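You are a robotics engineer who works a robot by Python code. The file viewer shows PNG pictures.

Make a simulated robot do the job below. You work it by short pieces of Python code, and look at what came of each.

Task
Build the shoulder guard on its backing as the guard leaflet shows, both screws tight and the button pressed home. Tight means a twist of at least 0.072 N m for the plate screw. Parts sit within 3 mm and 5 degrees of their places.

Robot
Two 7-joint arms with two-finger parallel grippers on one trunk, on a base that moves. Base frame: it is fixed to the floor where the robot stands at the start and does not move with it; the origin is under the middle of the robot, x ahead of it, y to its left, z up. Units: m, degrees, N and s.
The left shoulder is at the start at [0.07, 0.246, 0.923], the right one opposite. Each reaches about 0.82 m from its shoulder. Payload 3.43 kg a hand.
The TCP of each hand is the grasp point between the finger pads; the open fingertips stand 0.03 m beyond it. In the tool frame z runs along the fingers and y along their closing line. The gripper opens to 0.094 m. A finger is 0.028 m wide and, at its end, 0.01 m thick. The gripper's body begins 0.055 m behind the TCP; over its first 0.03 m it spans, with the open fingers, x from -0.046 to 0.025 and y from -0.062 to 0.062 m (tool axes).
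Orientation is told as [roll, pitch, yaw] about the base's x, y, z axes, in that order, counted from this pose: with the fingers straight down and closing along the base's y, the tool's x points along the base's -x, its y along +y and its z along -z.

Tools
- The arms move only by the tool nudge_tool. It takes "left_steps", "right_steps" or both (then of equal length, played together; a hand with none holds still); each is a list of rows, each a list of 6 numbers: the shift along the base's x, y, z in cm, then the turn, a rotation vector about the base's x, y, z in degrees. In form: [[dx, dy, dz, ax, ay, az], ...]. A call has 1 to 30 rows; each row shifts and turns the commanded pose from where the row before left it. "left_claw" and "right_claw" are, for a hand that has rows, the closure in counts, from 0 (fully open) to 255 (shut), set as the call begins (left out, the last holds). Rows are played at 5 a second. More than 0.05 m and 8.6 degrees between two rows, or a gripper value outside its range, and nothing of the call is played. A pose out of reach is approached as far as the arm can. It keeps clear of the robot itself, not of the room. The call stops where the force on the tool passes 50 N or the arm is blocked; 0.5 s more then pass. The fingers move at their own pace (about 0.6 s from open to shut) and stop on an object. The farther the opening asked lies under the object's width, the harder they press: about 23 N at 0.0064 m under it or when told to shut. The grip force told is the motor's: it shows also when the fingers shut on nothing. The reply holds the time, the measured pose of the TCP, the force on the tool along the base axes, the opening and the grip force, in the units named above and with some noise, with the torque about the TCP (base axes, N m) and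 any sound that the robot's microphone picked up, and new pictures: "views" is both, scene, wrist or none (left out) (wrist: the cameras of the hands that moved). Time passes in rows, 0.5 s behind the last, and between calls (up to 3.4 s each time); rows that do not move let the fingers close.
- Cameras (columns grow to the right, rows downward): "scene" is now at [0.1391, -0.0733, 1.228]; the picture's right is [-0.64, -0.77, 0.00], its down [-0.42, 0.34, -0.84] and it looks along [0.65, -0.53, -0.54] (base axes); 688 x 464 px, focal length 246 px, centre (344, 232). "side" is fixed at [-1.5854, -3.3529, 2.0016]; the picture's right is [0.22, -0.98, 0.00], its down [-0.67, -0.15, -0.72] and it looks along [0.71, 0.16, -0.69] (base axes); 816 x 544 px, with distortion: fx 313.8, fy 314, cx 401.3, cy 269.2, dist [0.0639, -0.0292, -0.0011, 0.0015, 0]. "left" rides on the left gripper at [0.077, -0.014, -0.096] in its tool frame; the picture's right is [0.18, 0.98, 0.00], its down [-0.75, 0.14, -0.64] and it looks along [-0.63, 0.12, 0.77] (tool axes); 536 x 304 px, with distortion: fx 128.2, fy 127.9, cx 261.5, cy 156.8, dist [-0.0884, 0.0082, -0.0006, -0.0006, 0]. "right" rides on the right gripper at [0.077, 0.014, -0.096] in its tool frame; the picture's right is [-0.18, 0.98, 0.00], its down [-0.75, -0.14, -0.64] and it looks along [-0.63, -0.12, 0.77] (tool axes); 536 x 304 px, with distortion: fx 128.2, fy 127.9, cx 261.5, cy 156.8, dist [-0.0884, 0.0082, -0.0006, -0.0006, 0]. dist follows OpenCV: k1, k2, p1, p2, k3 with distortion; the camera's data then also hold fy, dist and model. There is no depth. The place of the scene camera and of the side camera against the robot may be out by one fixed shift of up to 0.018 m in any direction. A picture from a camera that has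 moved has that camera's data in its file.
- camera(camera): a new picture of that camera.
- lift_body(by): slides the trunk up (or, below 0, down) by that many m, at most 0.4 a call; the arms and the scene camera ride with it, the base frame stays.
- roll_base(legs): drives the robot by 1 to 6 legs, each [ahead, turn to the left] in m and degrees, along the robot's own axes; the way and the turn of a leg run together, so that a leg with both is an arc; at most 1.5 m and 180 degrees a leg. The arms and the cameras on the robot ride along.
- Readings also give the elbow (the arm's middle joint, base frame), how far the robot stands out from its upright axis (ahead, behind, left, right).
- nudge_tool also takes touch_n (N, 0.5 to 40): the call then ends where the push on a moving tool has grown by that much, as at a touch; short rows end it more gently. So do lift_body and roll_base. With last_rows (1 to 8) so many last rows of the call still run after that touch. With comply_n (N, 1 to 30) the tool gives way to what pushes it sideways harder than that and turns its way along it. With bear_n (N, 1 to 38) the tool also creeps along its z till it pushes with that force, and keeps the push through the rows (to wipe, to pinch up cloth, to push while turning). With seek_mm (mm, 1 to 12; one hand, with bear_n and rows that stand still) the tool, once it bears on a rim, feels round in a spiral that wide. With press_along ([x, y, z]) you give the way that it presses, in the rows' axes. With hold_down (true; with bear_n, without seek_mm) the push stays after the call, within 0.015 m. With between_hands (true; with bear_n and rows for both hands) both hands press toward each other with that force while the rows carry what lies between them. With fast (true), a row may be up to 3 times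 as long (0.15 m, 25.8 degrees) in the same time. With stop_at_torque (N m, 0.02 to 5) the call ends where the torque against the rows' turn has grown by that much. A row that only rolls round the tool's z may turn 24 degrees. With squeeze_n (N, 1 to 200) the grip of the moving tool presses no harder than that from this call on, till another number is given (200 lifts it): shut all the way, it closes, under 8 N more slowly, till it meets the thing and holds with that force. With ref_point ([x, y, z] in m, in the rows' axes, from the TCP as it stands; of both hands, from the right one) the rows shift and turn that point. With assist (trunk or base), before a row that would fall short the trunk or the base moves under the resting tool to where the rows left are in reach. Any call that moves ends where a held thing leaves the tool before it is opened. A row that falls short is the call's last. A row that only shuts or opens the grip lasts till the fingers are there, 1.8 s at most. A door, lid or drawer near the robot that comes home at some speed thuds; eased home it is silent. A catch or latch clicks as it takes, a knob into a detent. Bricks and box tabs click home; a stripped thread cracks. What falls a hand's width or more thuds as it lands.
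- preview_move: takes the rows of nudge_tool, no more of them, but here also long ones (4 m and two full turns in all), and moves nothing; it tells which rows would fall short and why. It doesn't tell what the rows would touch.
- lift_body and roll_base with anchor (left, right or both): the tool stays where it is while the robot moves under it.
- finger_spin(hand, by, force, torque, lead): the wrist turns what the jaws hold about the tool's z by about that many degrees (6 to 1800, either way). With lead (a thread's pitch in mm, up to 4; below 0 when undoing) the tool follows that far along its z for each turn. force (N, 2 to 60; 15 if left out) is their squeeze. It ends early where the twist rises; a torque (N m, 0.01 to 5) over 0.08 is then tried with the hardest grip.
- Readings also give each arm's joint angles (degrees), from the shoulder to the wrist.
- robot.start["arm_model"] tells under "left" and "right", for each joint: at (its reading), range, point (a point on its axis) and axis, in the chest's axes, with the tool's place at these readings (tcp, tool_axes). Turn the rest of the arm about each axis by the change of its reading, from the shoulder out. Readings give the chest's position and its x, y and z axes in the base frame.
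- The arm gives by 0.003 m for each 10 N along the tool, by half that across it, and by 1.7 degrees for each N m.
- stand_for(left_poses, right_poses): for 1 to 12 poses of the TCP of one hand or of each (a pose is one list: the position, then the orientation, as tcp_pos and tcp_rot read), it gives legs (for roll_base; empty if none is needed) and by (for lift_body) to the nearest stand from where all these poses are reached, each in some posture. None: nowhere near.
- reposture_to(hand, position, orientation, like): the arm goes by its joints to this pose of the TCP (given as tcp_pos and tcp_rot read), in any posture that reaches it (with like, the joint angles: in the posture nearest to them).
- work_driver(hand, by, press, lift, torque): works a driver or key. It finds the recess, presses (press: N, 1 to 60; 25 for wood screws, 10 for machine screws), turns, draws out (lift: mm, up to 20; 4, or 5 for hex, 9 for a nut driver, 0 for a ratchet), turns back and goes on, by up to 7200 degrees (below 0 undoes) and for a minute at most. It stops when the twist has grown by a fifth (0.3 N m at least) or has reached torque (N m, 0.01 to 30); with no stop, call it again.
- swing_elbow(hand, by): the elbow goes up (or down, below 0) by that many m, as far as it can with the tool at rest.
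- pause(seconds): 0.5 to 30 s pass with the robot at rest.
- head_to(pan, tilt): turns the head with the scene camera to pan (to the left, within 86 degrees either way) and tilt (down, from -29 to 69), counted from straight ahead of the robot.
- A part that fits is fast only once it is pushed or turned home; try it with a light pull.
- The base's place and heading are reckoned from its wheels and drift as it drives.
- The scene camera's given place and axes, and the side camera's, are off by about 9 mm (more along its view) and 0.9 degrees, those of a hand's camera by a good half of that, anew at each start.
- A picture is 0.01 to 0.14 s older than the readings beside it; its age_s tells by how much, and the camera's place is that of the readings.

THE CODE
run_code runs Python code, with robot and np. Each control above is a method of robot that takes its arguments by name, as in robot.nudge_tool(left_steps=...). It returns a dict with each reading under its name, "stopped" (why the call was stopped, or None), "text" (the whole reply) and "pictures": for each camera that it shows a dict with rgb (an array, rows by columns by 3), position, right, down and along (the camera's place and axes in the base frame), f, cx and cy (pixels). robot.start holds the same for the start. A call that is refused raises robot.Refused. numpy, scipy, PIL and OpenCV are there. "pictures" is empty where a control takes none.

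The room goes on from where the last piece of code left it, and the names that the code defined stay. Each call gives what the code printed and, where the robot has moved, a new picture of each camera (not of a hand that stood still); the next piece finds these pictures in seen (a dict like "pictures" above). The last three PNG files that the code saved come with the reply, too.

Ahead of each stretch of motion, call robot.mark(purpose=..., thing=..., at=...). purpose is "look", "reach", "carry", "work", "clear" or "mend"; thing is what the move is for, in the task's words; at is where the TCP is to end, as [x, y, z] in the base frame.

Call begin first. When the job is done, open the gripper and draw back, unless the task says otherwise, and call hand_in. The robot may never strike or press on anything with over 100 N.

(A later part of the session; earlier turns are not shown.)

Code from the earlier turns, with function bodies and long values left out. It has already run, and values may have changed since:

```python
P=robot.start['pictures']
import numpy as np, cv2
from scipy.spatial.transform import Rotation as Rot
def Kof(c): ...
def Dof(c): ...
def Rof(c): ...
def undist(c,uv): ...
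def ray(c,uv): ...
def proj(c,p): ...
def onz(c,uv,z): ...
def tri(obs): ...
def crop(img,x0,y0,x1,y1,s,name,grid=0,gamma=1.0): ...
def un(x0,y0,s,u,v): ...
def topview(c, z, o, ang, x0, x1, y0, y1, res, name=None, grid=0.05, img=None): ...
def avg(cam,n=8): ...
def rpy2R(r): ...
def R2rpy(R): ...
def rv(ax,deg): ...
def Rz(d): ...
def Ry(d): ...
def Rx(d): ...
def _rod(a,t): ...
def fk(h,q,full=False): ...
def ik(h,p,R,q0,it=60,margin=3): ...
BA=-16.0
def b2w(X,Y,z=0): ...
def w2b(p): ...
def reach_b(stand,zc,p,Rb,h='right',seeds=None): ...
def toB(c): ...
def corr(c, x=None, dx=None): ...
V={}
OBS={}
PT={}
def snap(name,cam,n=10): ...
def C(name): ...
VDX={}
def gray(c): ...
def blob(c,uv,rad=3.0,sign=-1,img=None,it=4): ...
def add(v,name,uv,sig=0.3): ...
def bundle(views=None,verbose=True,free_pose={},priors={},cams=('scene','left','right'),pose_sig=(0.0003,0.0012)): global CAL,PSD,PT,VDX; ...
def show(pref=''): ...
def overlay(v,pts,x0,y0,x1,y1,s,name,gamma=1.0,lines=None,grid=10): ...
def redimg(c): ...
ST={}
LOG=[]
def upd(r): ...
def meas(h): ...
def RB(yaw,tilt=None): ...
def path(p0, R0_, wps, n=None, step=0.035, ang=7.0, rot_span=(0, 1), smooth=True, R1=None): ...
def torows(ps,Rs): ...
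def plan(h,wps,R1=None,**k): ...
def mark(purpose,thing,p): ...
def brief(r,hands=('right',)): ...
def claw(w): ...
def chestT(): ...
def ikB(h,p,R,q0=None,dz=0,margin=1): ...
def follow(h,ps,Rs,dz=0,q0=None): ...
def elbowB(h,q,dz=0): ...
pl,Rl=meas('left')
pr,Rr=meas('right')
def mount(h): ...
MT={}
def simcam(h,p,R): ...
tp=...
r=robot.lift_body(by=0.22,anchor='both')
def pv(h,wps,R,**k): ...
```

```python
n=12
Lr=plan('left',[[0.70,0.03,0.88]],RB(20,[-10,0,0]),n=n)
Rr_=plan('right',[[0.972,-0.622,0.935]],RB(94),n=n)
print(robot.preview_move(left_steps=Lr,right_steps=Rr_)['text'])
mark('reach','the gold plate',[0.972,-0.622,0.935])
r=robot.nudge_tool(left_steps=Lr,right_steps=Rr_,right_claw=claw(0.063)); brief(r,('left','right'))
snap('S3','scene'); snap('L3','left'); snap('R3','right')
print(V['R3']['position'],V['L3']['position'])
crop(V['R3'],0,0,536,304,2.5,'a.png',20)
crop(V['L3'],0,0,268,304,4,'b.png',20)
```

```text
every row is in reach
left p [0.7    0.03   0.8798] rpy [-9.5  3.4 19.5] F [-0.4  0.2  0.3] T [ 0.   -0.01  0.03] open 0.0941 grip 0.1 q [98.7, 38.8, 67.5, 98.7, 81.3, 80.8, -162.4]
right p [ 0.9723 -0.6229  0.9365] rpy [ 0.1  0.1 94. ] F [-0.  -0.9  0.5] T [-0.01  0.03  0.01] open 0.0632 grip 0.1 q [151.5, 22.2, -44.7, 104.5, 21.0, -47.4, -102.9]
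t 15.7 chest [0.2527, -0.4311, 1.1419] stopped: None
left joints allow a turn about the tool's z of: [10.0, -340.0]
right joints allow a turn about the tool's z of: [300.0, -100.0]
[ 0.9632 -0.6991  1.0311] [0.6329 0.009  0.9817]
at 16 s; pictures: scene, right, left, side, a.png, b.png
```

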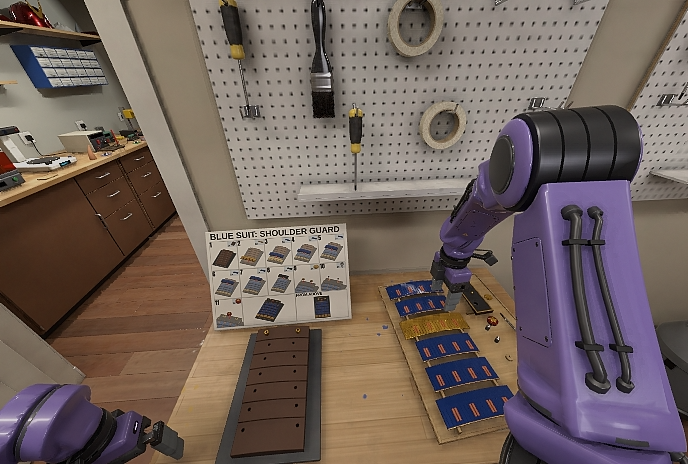

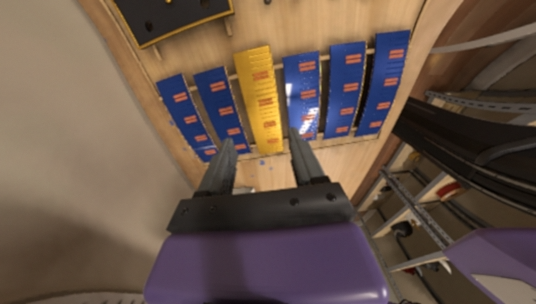

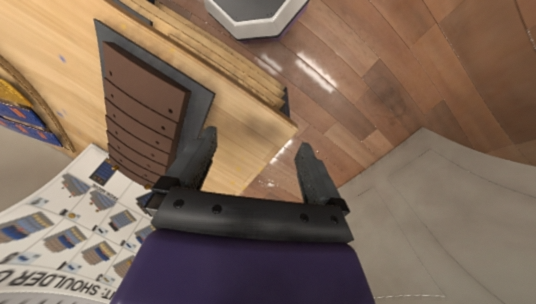

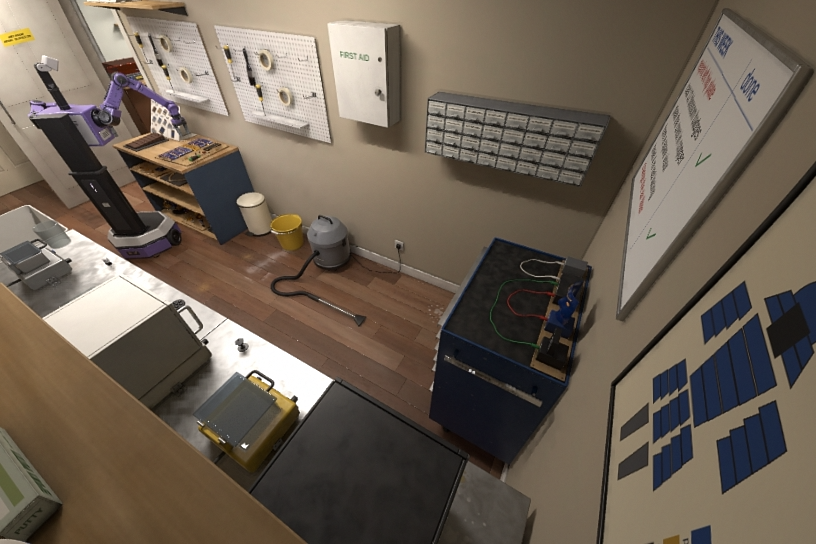

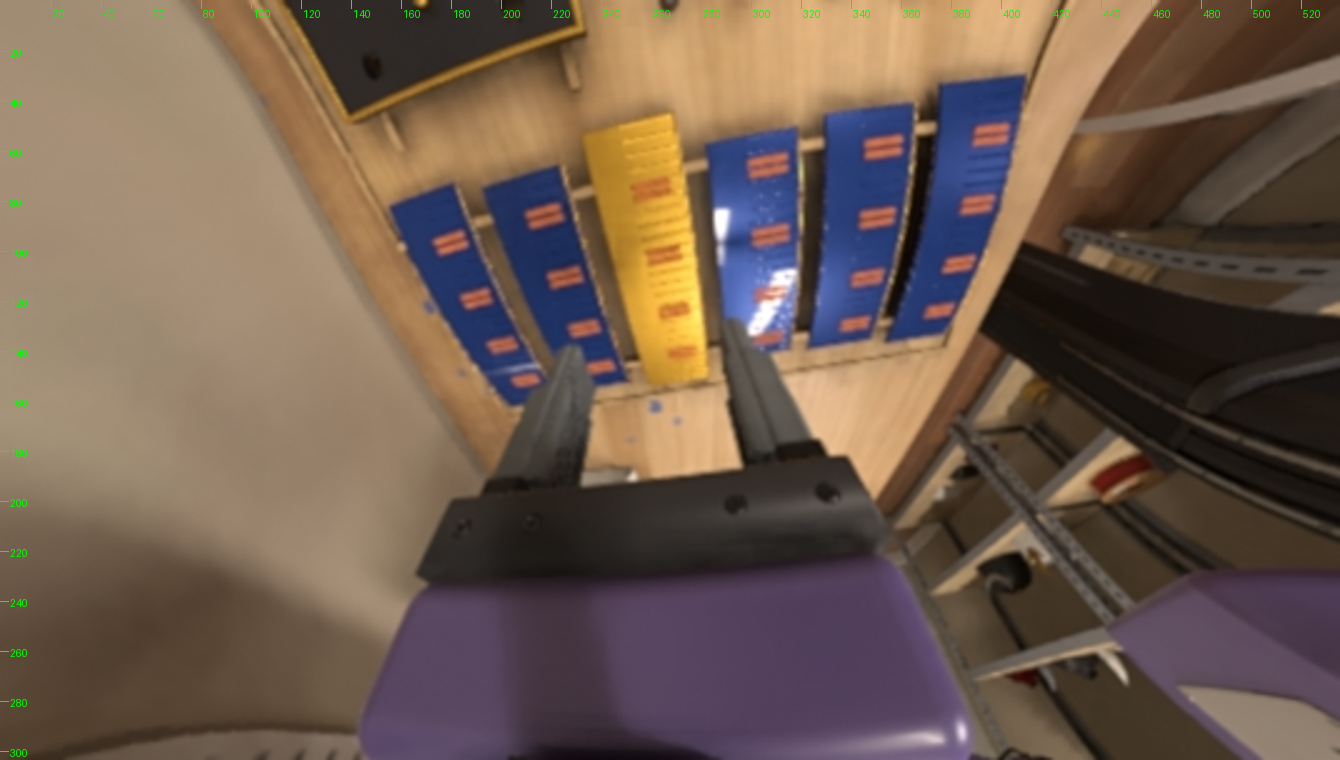

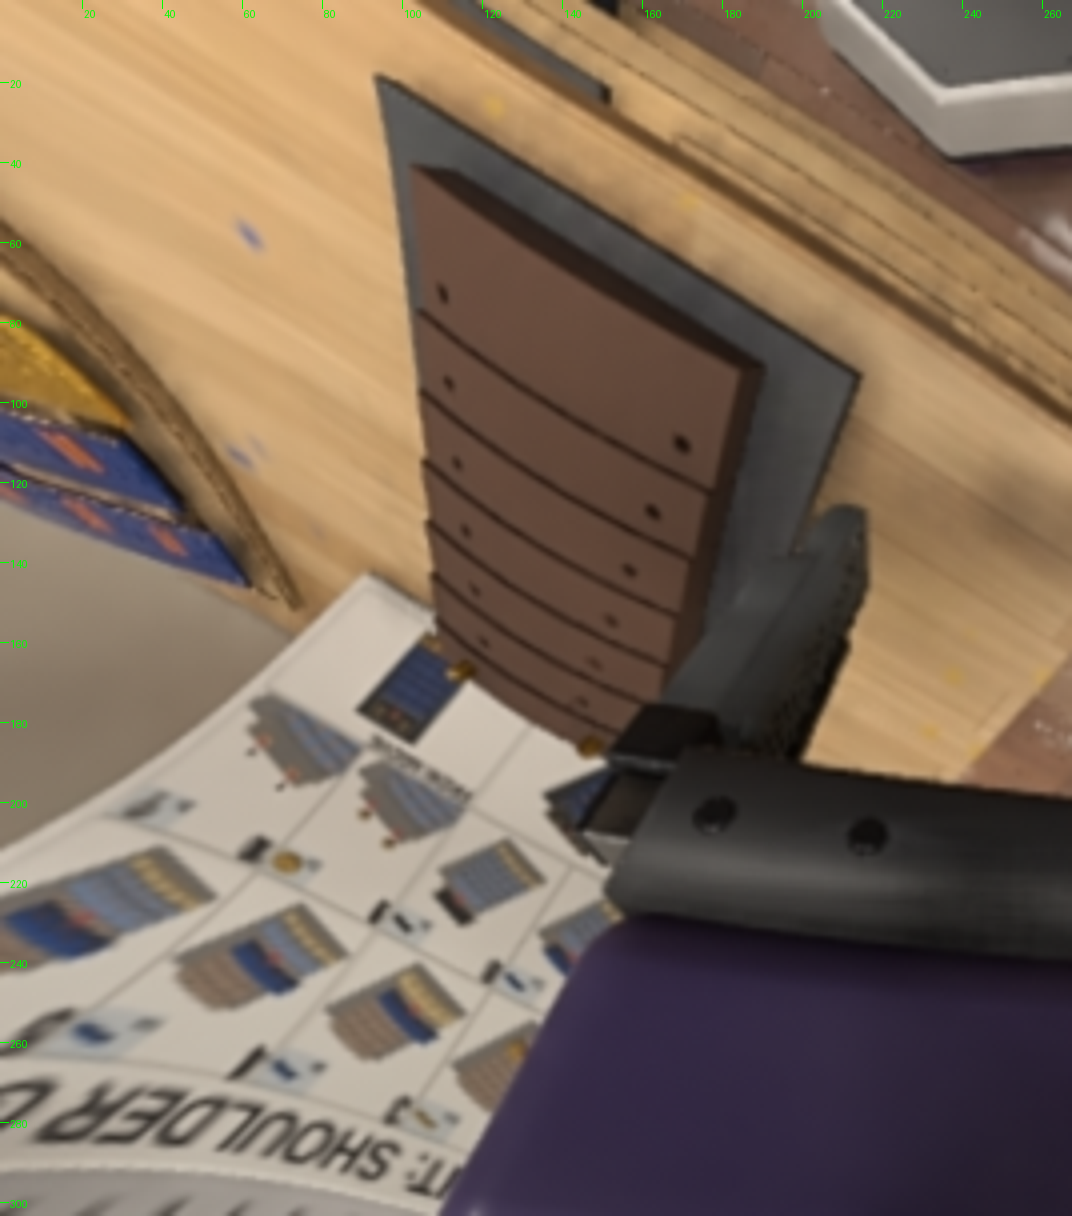

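```python
lib7='''
def patch(c,p,ex,ey,hx,hy,res=0.0005):
    a=np.arange(-hx,hx+1e-9,res); b=np.arange(-hy,hy+1e-9,res); A,B=np.meshgrid(a,b,indexing='ij')
    pts=np.array(p)+A[...,None]*ex+B[...,None]*ey
    uv=proj(c,pts.reshape(-1,3)).reshape(A.shape+(2,)).astype(np.float32)
    H,W=c['rgb'].shape[:2]; ok=(uv[...,0].min()>=0)&(uv[...,0].max()<W-1)&(uv[...,1].min()>=0)&(uv[...,1].max()<H-1)
    return cv2.remap(c['rgbf'].astype(np.float32),uv[...,0],uv[...,1],cv2.INTER_CUBIC),A,B,ok
def markc(v,p,gold=False,slope=0.0,yaw=4.0):
    c=C(v) if isinstance(v,str) else v; ex=Rz(yaw)@[1,0,0]; ey=Rz(yaw)@[0,1,slope]; p=np.array(p,float)
    for it in range(5):
        im,A,B,ok=patch(c,p,ex,ey,0.0165,0.014)
        if not ok: return None
        if gold: f=(im[...,0]-1.25*im[...,1]+0.6*im[...,2])/(im.sum(-1)+1)
        else: f=im[...,0]-im[...,2]
        lo=np.percentile(f,20); hi=np.percentile(f,90); w=np.clip((f-lo)/(hi-lo),0,1); w=np.clip((w-0.35)/0.3,0,1)
        n,lab=cv2.connectedComponents((cv2.dilate(w,np.ones((5,5)))>0.1).astype(np.uint8))
        if n<2: return None
        k=np.argmax([ (w*(lab==i)).sum() for i in range(1,n)])+1; w=w*(lab==k)
        p=p+ex*(w*A).sum()/w.sum()+ey*(w*B).sum()/w.sum()
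    return proj(c,p)
def auto_marks(v,names,sig=0.2):
    for n in names:
        uv=markc(v,PT[n],gold=n[1]=='4',slope={'1':-0.19,'2':-0.06,'3':0.06,'4':0.19}[n[2]])
        if uv is not None: add(v,n,uv,sig*(2 if n[1]=='4' else 1))
def auto_holes(v,names,rad=2.6,sig=0.2,search=4):
    c=C(v); g=cv2.GaussianBlur(gray(c),(0,0),1.0); g=g-cv2.GaussianBlur(g,(0,0),2.5)
    for n in names:
        u=proj(c,PT[n]); x,y=int(round(u[0])),int(round(u[1]))
        if min(x,y)<search+3 or y>g.shape[0]-search-4 or x>g.shape[1]-search-4: continue
        a=g[y-search:y+search+1,x-search:x+search+1]; j,i=np.unravel_index(np.argmin(a),a.shape)
        add(v,n,blob(c,[x-search+i,y-search+j],rad),sig)
def obsov(v,x0,y0,x1,y1,s,name,gamma=1.0): return overlay(v,[uv for (w,n),(uv,sg) in OBS.items() if w==v],x0,y0,x1,y1,s,name,gamma)
'''
open('lib7.py','w').write(lib7); exec(lib7)
H12=['h%d%s'%(i,s) for i in range(1,7) for s in 'LR']
for n,uv in zip(H12,[(682,443),(442,293),(653,512),(448,383),(629,570),(457,463),(611,620),(465,531),(594,662),(474,589),(581,701),(483,641)]):
    add('L3',n,blob(V['L3'],un(0,0,4,*uv),2.6),0.2 if n[1]<'4' else 0.35)
add('L3','st2',blob(V['L3'],un(0,0,4,249,235),5,img=redimg(V['L3'])),0.3)
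m3={6:[(525,380),(501,345),(475,298),(450,242)],5:[None,(584,329),(564,277),(544,216)],4:[(680,353),(674,311),(663,255),(650,188)],3:[None,None,(770,235),(768,166)],2:[(854,324),(867,277),(877,218),(883,147)],1:[(939,311),(958,264),(977,205),(990,135)]}
for sl,L in m3.items():
    for k,uv in enumerate(L):
        if uv: add('R3','m%d%d'%(sl,k+1),un(0,0,2.5,*uv),0.5)
for k,uv in enumerate([(642,864),(777,829),(908,805)]): pass
add('R3','st1',blob(V['R3'],un(0,0,2.5,656,406),3.5,img=redimg(V['R3'])),0.3); add('R3','st3',blob(V['R3'],un(0,0,2.5,677,421),2.5,img=redimg(V['R3'])),0.3)
auto_holes('S3',H12,2.5)
PT['m14']=PT['m24']+(PT['m24']-PT['m34'])
bundle(verbose=False)
MK=[n for n in PT if n[0]=='m']
for v in ('S1','R1','L1','R3'): auto_marks(v,[n for n in MK if (v,n) in OBS])
auto_marks('S3',[n for n in MK if n[1] in '123' or (n[1] in '456' and n[2] in '12' and n[1]!='6')])
bundle(); show()
obsov('R3',140,20,420,180,4.5,'a.png'); obsov('S3',220,270,520,464,4,'b.png')
```

```text
scene mm [-12.16   2.27  17.6 ] deg [-0.74 -0.69  0.83] sd [2.54 2.78 2.17] [0.14 0.2  0.14]
left mm [ 3.9  -2.96 -1.34] deg [ 0.35 -0.12 -0.39] sd [1.51 2.67 2.85] [0.17 0.18 0.17]
right mm [ 3.77 -3.46 -4.33] deg [ 0.24 -0.48  0.56] sd [1.29 1.98 2.44] [0.18 0.17 0.17]
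L1 24 rms 0.15 dx [-0.06  0.12  0.06] [ 0.01 -0.03  0.01] 
L3 13 rms 0.22 dx [ 0.   -0.13 -0.05] [-0.01  0.03 -0.01] 
R1 35 rms 0.22 dx [0.02 0.07 0.17] [ 0.04 -0.02  0.1 ] [('m22', [np.float64(-1.0), np.float64(-1.1)])]
R3 23 rms 0.35 dx [ 0.02 -0.07 -0.17] [-0.04 -0.02 -0.11] [('m11', [np.float64(-2.2), np.float64(0.6)])]
S1 38 rms 0.10 dx [-0.09  0.06  0.09] [0.02 0.01 0.01] 
S3 28 rms 0.17 dx [ 0.11 -0.05 -0.1 ] [-0.02 -0.01 -0.01] [('m14', [np.float64(1.1), np.float64(-0.0)])]
h1L [ 0.7569 -0.113   0.8088] [1.5 1.4 3. ]
h1R [ 0.7536 -0.2268  0.8087] [1.2 1.4 2.9]
h2L [ 0.7927 -0.1192  0.8128] [1.5 1.3 3. ]
h2R [ 0.7894 -0.2228  0.8128] [1.2 1.3 2.9]
h3L [ 0.8285 -0.1252  0.8166] [1.4 1.3 3. ]
h3R [ 0.8259 -0.2189  0.8163] [1.2 1.2 3. ]
h4L [ 0.8645 -0.1311  0.8201] [1.4 1.2 3. ]
h4R [ 0.8618 -0.215   0.82  ] [1.2 1.1 3. ]
h5L [ 0.9001 -0.1372  0.8237] [1.4 1.2 3.1]
h5R [ 0.898  -0.211   0.8236] [1.2 1.1 3. ]
h6L [ 0.9356 -0.1433  0.8275] [1.4 1.1 3.1]
h6R [ 0.9335 -0.2074  0.8281] [1.3 1.1 3.1]
m11 [ 0.739  -0.5725  0.8033] [1.1 1.3 3. ]
m12 [ 0.742  -0.6131  0.8079] [1.1 1.2 2.9]
m13 [ 0.7456 -0.655   0.8067] [1.1 1.3 2.9]
m14 [ 0.7533 -0.6954  0.8073] [1.2 1.3 2.9]
m21 [ 0.8119 -0.5675  0.8019] [1.  1.1 2.9]
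m22 [ 0.8143 -0.6077  0.8067] [1.  1.1 2.9]
m23 [ 0.8173 -0.6496  0.8068] [1.1 1.1 2.9]
m24 [ 0.8203 -0.6905  0.8025] [1.1 1.1 2.9]
m31 [ 0.8832 -0.5615  0.8027] [0.9 1.  2.9]
m32 [ 0.8861 -0.6026  0.8068] [1. 1. 3.]
m33 [ 0.8891 -0.6444  0.8067] [1.  0.9 2.9]
m34 [ 0.8919 -0.6852  0.8025] [1.1 1.  2.9]
m41 [ 0.9559 -0.5564  0.8015] [1.  0.9 3. ]
m42 [ 0.9591 -0.5976  0.806 ] [1.  0.9 3. ]
m43 [ 0.9616 -0.6397  0.8064] [1.1 0.9 2.9]
m44 [ 0.9644 -0.6802  0.8021] [1.1 1.  3.1]
m51 [ 1.027  -0.5516  0.8009] [1.1 0.9 3.1]
m52 [ 1.0297 -0.5923  0.8061] [0.9 0.8 2.9]
m53 [ 1.0327 -0.6341  0.8059] [1.  0.8 2.9]
m54 [ 1.036  -0.675   0.8014] [1.  0.9 2.9]
m61 [ 1.0988 -0.546   0.8012] [1.  0.8 3. ]
m62 [ 1.1024 -0.587   0.8057] [1.  0.8 3. ]
m63 [ 1.105  -0.629   0.8056] [1.  0.9 3. ]
m64 [ 1.1079 -0.6699  0.8011] [1.1 0.9 3. ]
st1 [ 0.9886 -0.4752  0.7758] [1.  0.9 3.1]
st2 [ 0.8052 -0.3811  0.7783] [1.  1.2 2.9]
st3 [ 0.967  -0.4503  0.7759] [1.  0.9 3.1]
at 16 s; pictures: a.png, b.png
```

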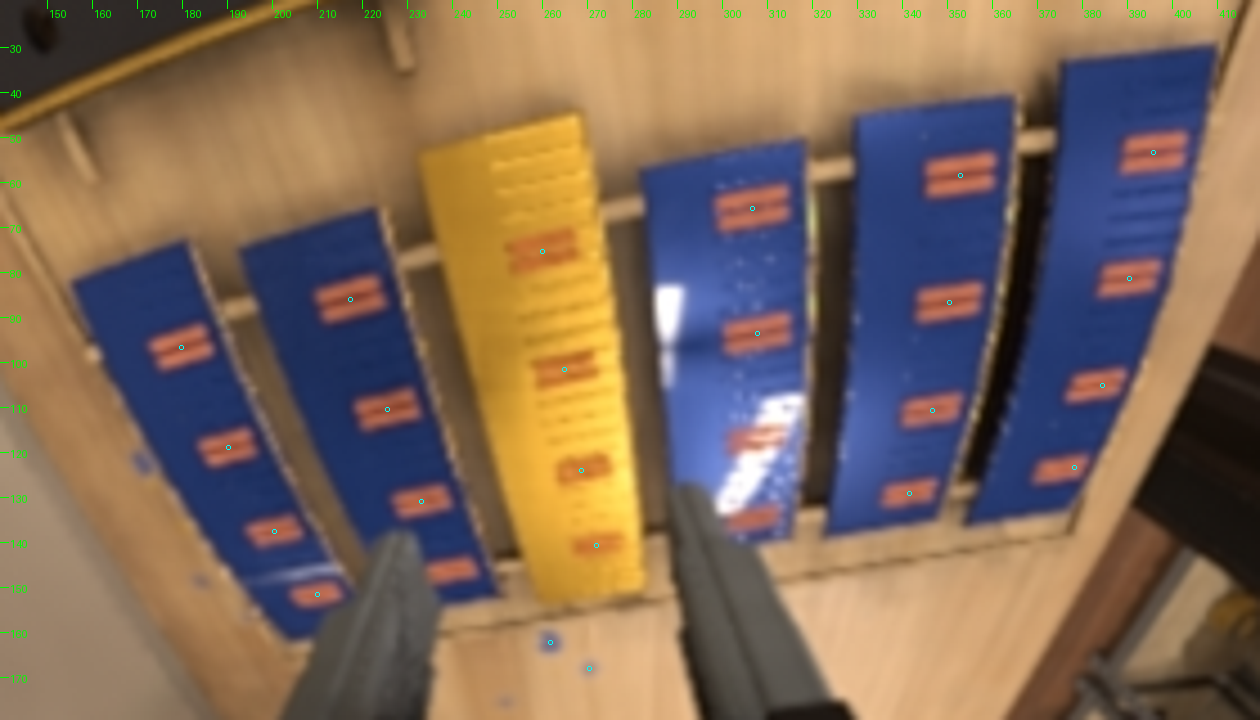

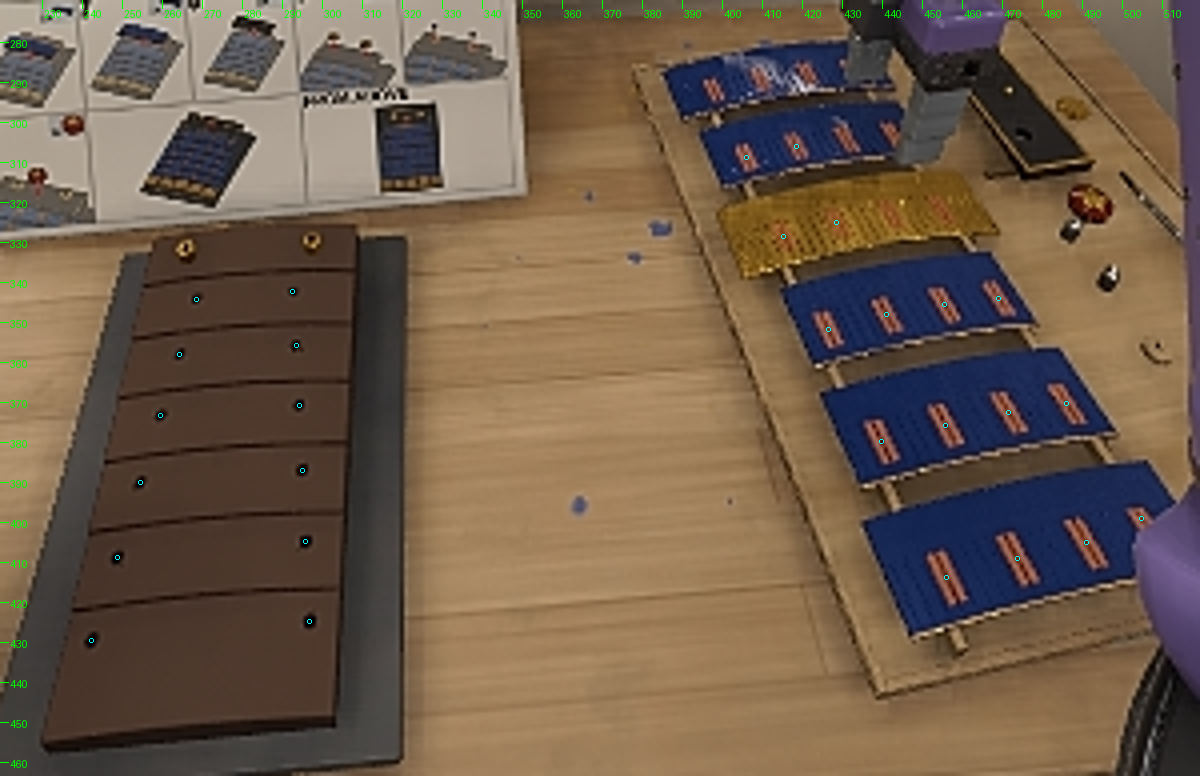

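```python
for k in (('R3','m11'),('S3','m14'),('R1','m22')): OBS.pop(k)
PT.pop('m14')
bundle()
def plateframe(sl):
    ns=[n for n in ('m%d1'%sl,'m%d2'%sl,'m%d3'%sl,'m%d4'%sl) if n in PT]
    s=np.array([{'1':0.062,'2':0.0208,'3':-0.0208,'4':-0.062}[n[2]] for n in ns]); p=np.array([PT[n] for n in ns])
    A=np.c_[np.ones(len(s)),s]; co=np.linalg.lstsq(A,p+np.c_[0*s,0*s,s**2/2/0.39],rcond=None)[0]
    return co[0],np.degrees(np.arctan2(-co[1,0],co[1,1])),co[1,2],np.linalg.norm(co[1])
for sl in range(1,7): print(sl,plateframe(sl))
o4,yw4,_,_=plateframe(4)
zf=lambda X,Y: o4[2]-0.0005-Y**2/2/0.39
topview(C('R3'),zf,o4,4.1,-0.26,0.2,-0.125,0.125,0.0004,'a.png',0.02)
topview(C('R3'),zf,o4,4.1,-0.06,0.08,-0.11,0.11,0.0002,'b.png',0.01)
pR,RR=meas('right'); w=ST['right_opening']/2
fl=[[pR+RR@np.array(q) for q in ([.014,s*w,-0.03],[.014,s*w,.03],[-.014,s*w,.03],[-.014,s*(w+.01),.03],[.014,s*(w+.01),.03],[.014,s*w,.03])] for s in (1,-1)]
overlay('R3',[],185,115,335,205,8,'c.png',0.7,lines=fl)
```

```text
scene mm [-11.76   2.53  16.86] deg [-0.7  -0.71  0.87] sd [2.54 2.78 2.17] [0.14 0.2  0.14]
left mm [ 4.13 -3.1  -1.91] deg [ 0.3  -0.12 -0.38] sd [1.5  2.67 2.85] [0.17 0.18 0.17]
right mm [ 3.56 -3.75 -4.81] deg [ 0.19 -0.41  0.55] sd [1.29 1.99 2.44] [0.19 0.17 0.17]
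L1 24 rms 0.15 dx [-0.07  0.11  0.06] [ 0.01 -0.02  0.01] 
L3 13 rms 0.22 dx [ 0.02 -0.12 -0.04] [-0.01  0.03 -0.01] 
R1 34 rms 0.13 dx [0.01 0.07 0.17] [ 0.03 -0.02  0.06] [('m21', [np.float64(0.2), np.float64(-0.7)])]
R3 21 rms 0.11 dx [ 0.03 -0.07 -0.17] [-0.03 -0.01 -0.07] 
S1 38 rms 0.10 dx [-0.07  0.08  0.09] [0.03 0.01 0.01] 
S3 27 rms 0.08 dx [ 0.08 -0.07 -0.1 ] [-0.02 -0.   -0.01] 
1 (array([ 0.7435, -0.6344,  0.8076]), np.float64(4.151023743007904), np.float64(0.0013248714650115833), np.float64(1.0010318521861845))
2 (array([ 0.8156, -0.6291,  0.8071]), np.float64(3.9732335897137467), np.float64(-0.0023008896864473963), np.float64(0.9970828261686376))
3 (array([ 0.8874, -0.6236,  0.8074]), np.float64(4.069393385734376), np.float64(0.004056709487903735), np.float64(1.0029966648369628))
4 (array([ 0.9601, -0.6186,  0.8068]), np.float64(3.9197595905228173), np.float64(-0.003281248220346031), np.float64(1.003756862291691))
5 (array([ 1.0312, -0.6134,  0.8065]), np.float64(4.2040535833496175), np.float64(-0.0018095801917389072), np.float64(0.9997623370985059))
6 (array([ 1.1033, -0.6081,  0.8064]), np.float64(4.195102665100826), np.float64(0.0019116776874983548), np.float64(1.0028634724326264))
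at 16 s; pictures: a.png, b.png, c.png
```

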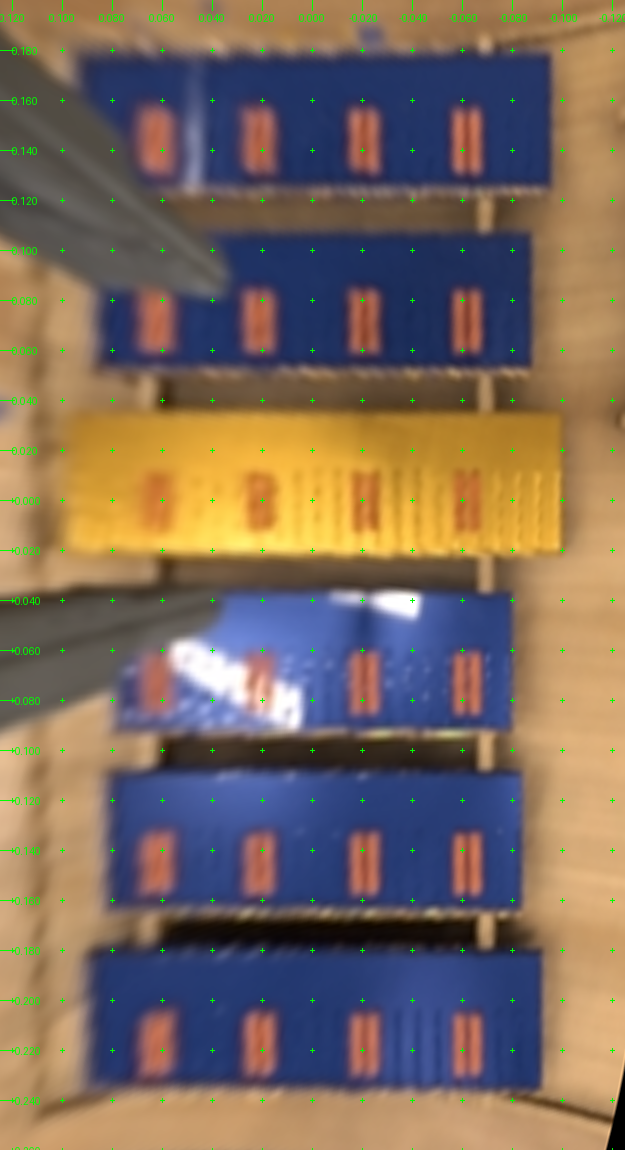

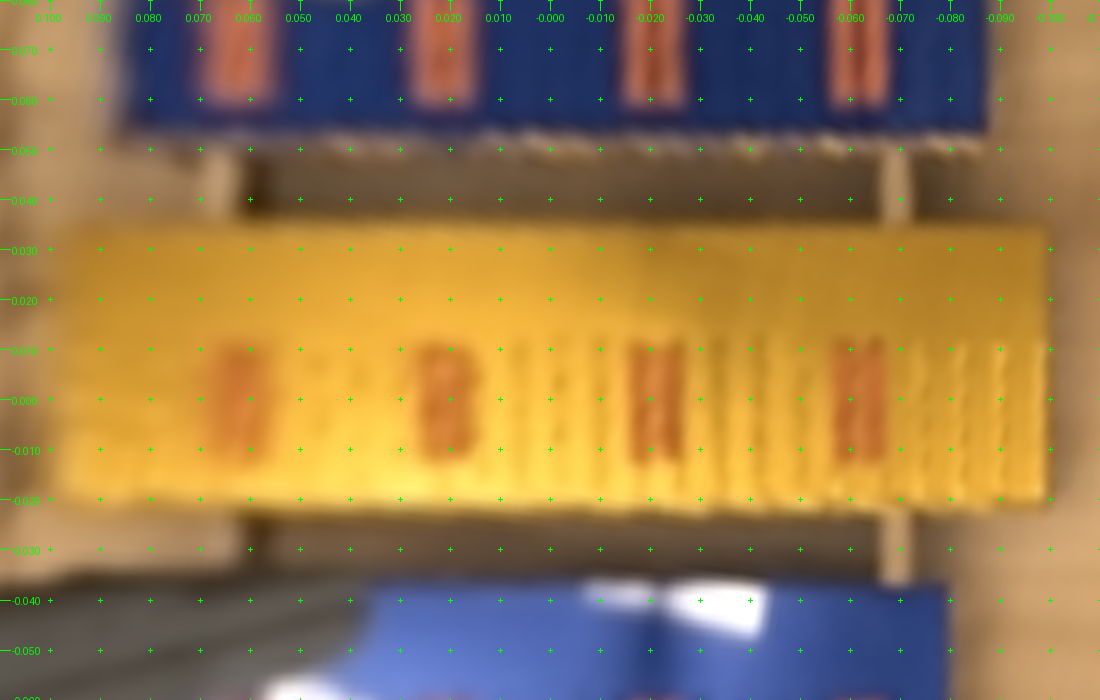

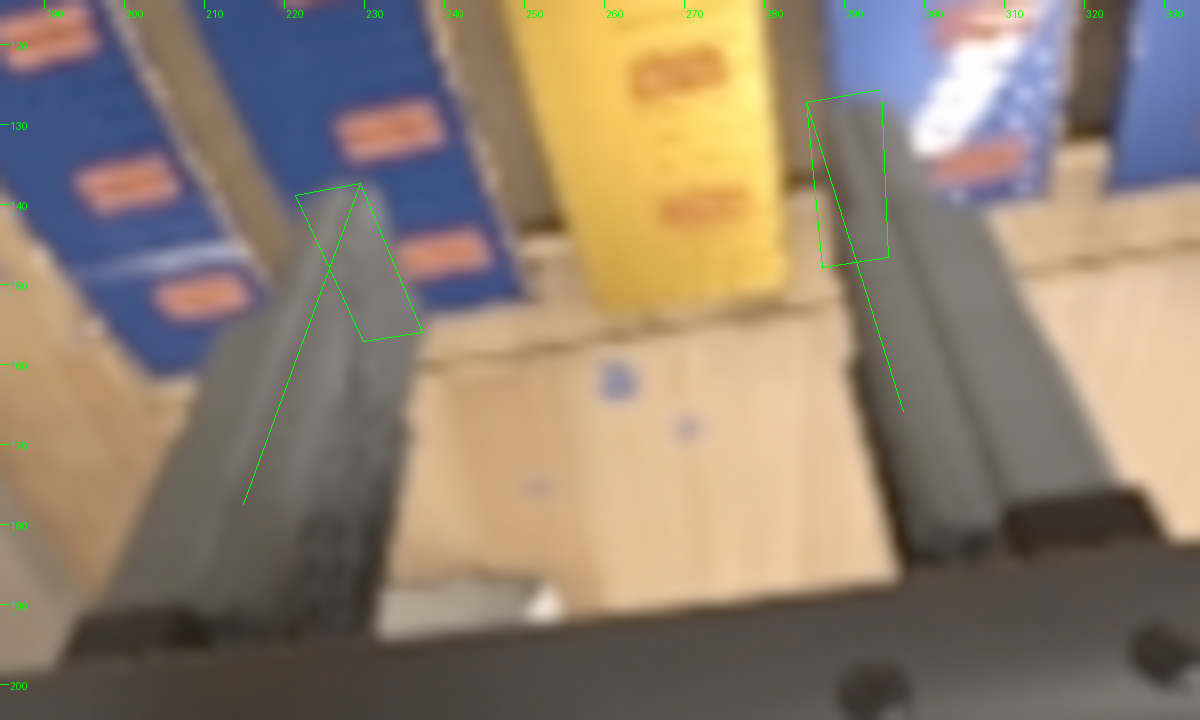

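```python
lib8='''
MS={'left':[],'right':[]}
def campose(h,learn=True):
    c=toB(robot.camera(camera=h)['pictures'][h]); 
    if learn:
        p,R=meas(h); key=ST['clock']
        if not MS[h] or MS[h][-1][0]!=key: MS[h].append((key,R.T@(c['position']-p),R.T@Rof(c).T))
    R=Rof(c).T@MT[h][1].T
    return c['position']-R@MT[h][0],R
def tcpof(v):
    c=V[v] if isinstance(v,str) else v; h=c['cam']; R=Rof(c).T@MT[h][1].T
    return c['position']-R@MT[h][0],R
def go(h,wps,R1=None,claw_w=None,extra={},pre=True,hold=0,quiet=False,**k):
    p,R=campose(h); rows=torows(*path(p,R,wps,R1=R1,**k))+[[0.]*6]*hold
    if pre:
        t=robot.preview_move(**{h+'_steps':rows})['text']
        if 'every row is in reach' not in t: print('PREVIEW:',t); raise RuntimeError('preview')
    kw={h+'_steps':rows}; kw.update(extra)
    if claw_w is not None: kw[h+'_claw']=claw(claw_w) if claw_w>0 else 255
    r=robot.nudge_tool(**kw)
    if quiet: upd(r)
    else: brief(r,(h,))
    p,R=campose(h); print('  cam-tcp',np.round(p,4),np.round(R2rpy(R),2),'err mm',np.round((p-np.array(wps[-1]))*1e3,1))
    return r
'''
open('lib8.py','w').write(lib8); exec(lib8)
for v,l in (('R1',LOG[0]),('R2',LOG[1]),('R3',LOG[2])):
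    p=Rz(-BA)@np.array(l['right_tcp_pos']); R=Rz(-BA)@rpy2R(l['right_tcp_rot']); print(R.T@(V[v]['position']-p),np.degrees(Rot.from_matrix(R.T@Rof(V[v]).T@MT['right'][1].T).as_rotvec()))
    MS['right'].append((l['clock'],R.T@(V[v]['position']-p),R.T@Rof(V[v]).T))
def pc(sl):
    o,yw,_,_=plateframe(sl); return o+0.0072*(Rz(4.1)@[1,0,0])-[0,0,0.0005]
g=pc(4); print(g)
mark('reach','the gold plate',g+[0,0,0.0255])
r=go('right',[g+[0,0,0.043]],RB(94.1),n=5)
snap('R4','right'); snap('S4','scene',4)
crop(V['R4'],0,0,536,200,2.6,'a.png',20); crop(V['R4'],300,0,480,160,7,'b.png',10,0.55)
```

```text
[ 0.0774  0.014  -0.0962] [0.0156 0.0621 0.0907]
[ 0.0765  0.0139 -0.096 ] [-0.0539  0.0957  0.0214]
[ 0.0755  0.0145 -0.0944] [0.0372 0.0435 0.1219]
[ 0.9673 -0.6181  0.8063]
right p [ 0.9662 -0.6186  0.8505] rpy [-0.1 -0.1 93.8] F [ 0.   0.2 -0.5] T [-0.   -0.02  0.03] open 0.0632 grip 0.1 q [141.6, 30.4, -38.5, 103.1, 17.6, -34.6, -106.2]
t 17.2 chest [0.2525, -0.431, 1.1419] stopped: None
right joints allow a turn about the tool's z of: [310.0, -110.0]
  cam-tcp [ 0.967  -0.6191  0.8507] [ 0.03  0.13 93.78] err mm [-0.3 -0.9  1.4]
at 17 s; pictures: scene, right, side, a.png, b.png
```

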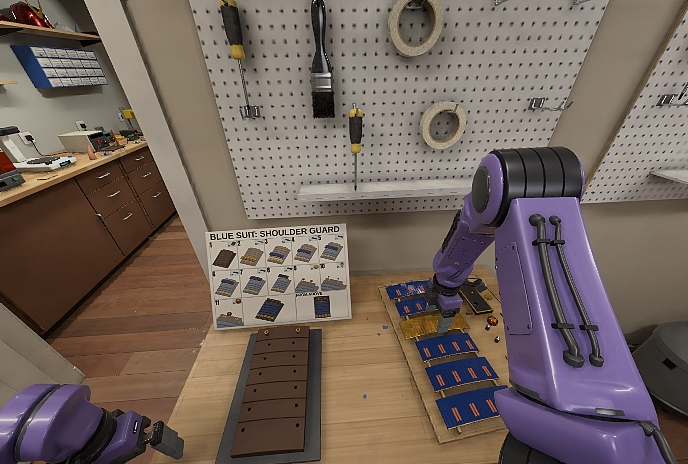

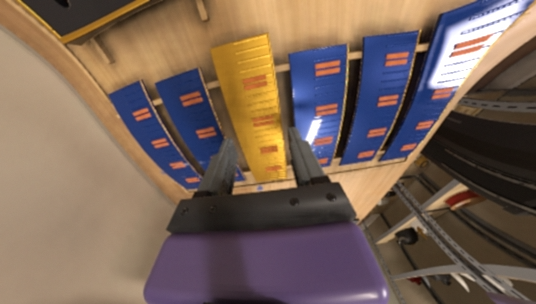

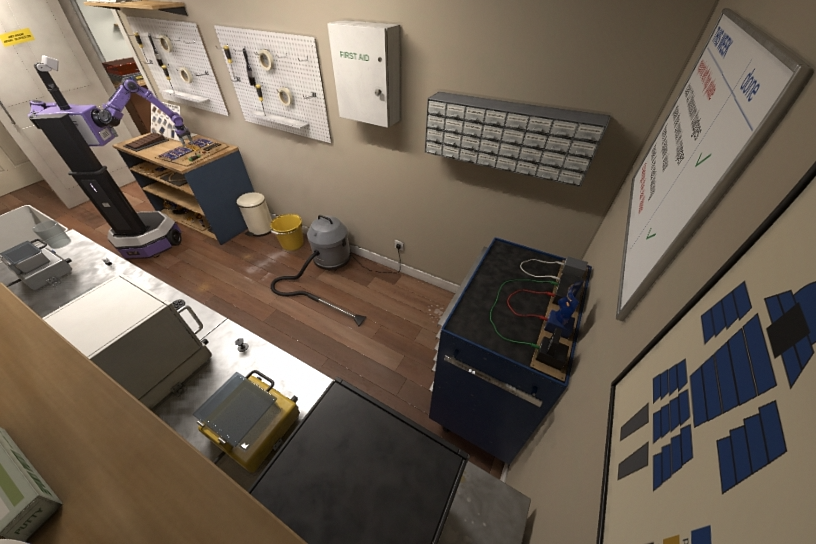

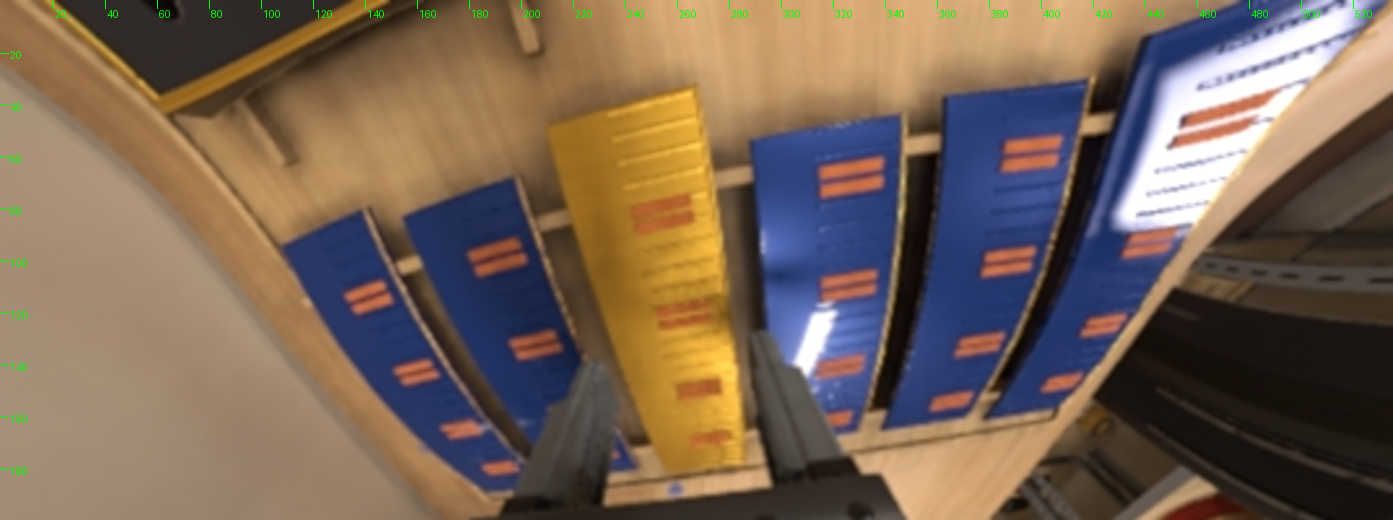

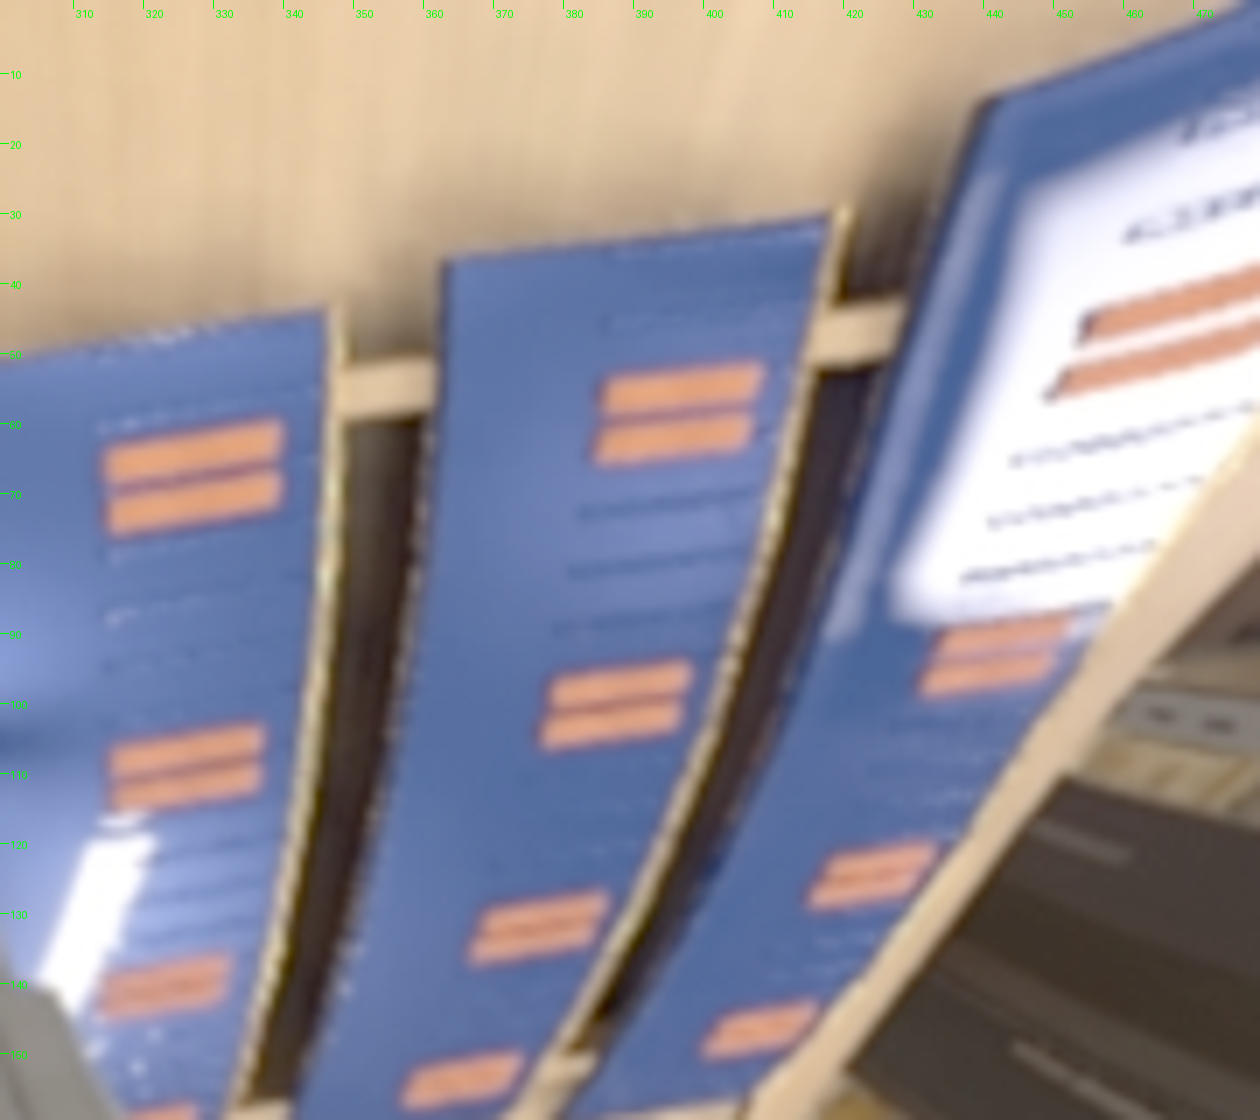

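```python
auto_marks('R4',['m64','m63','m62','m61','m54','m53','m44','m43','m42','m41','m34','m33','m32','m24','m23','m22','m21','m12'],0.15)
add('R4','st1',blob(V['R4'],un(0,0,2.6,676,488),3.5,img=redimg(V['R4'])),0.3)
bundle()
for sl in range(1,7): print(sl,plateframe(sl))
def fingerlines(v,w):
    p,R=tcpof(v); 
    if v in VDX: p=p+VDX[v][:3]; R=Rot.from_rotvec(VDX[v][3:]).as_matrix()@R
    return [[p+R@np.array(q) for q in ([.014,s*w/2,-0.03],[.014,s*w/2,.03],[-.014,s*w/2,.03],[-.014,s*w/2,-.03],[-.014,s*w/2,.03],[-.014,s*(w/2+.01),.03],[.014,s*(w/2+.01),.03],[.014,s*w/2,.03])] for s in (1,-1)]
overlay('R4',[],190,115,330,200,9,'a.png',0.7,lines=fingerlines('R4',0.0632))
o4=plateframe(4)[0]; zf=lambda X,Y: o4[2]-0.0005-Y**2/2/0.39
topview(C('R4'),zf,o4,4.1,-0.11,0.12,-0.11,0.11,0.0002,'b.png',0.01)
print(pc(4),tcpof('R4')[0])
```

```text
scene mm [-12.51   3.25  20.16] deg [-0.73 -0.63  0.73] sd [2.46 2.75 2.05] [0.13 0.2  0.13]
left mm [ 2.85 -3.43  0.6 ] deg [ 0.47 -0.22 -0.42] sd [1.43 2.66 2.77] [0.16 0.17 0.16]
right mm [ 4.19 -2.94 -2.12] deg [ 0.44 -0.52  0.46] sd [1.15 1.93 2.36] [0.15 0.16 0.16]
L1 24 rms 0.15 dx [-0.1   0.16  0.05] [ 0.02 -0.02  0.  ] 
L3 13 rms 0.23 dx [ 0.04 -0.18 -0.03] [-0.03  0.03 -0.  ] 
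R1 34 rms 0.17 dx [0.02 0.08 0.12] [ 0.03 -0.02  0.03] [('m21', [np.float64(0.2), np.float64(-0.8)])]
R3 21 rms 0.12 dx [ 0.03 -0.4   0.56] [-0.03  0.01 -0.02] 
R4 19 rms 0.35 dx [-0.    0.33 -0.69] [-0.01 -0.03 -0.03] [('m12', [np.float64(-2.1), np.float64(0.3)])]
S1 38 rms 0.18 dx [-0.15  0.08  0.24] [-0. -0. -0.] [('m12', [np.float64(1.2), np.float64(-0.0)])]
S3 27 rms 0.14 dx [ 0.17 -0.07 -0.26] [0.01 0.   0.  ] [('m12', [np.float64(0.7), np.float64(0.0)])]
1 (array([ 0.7447, -0.6344,  0.8079]), np.float64(4.095322123973127), np.float64(-0.004486186870849746), np.float64(0.9946252988259595))
2 (array([ 0.8166, -0.6287,  0.8075]), np.float64(4.000387843965233), np.float64(-0.005468346982580176), np.float64(0.9907647258141635))
3 (array([ 0.8882, -0.6232,  0.8075]), np.float64(3.812413665629848), np.float64(-0.0037709119217603556), np.float64(0.9976407818502326))
4 (array([ 0.9598, -0.6181,  0.8072]), np.float64(3.83685845292472), np.float64(-0.00804561744713828), np.float64(0.9971486829677907))
5 (array([ 1.0308, -0.6129,  0.807 ]), np.float64(4.098420021276028), np.float64(-0.0058020040223234), np.float64(0.9940037248444396))
6 (array([ 1.1024, -0.6075,  0.8069]), np.float64(4.186536312674674), np.float64(-0.0033451226594247785), np.float64(0.996466330088771))
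[ 0.967  -0.6176  0.8067] [ 0.967  -0.6191  0.8507]
at 17 s; pictures: a.png, b.png
```

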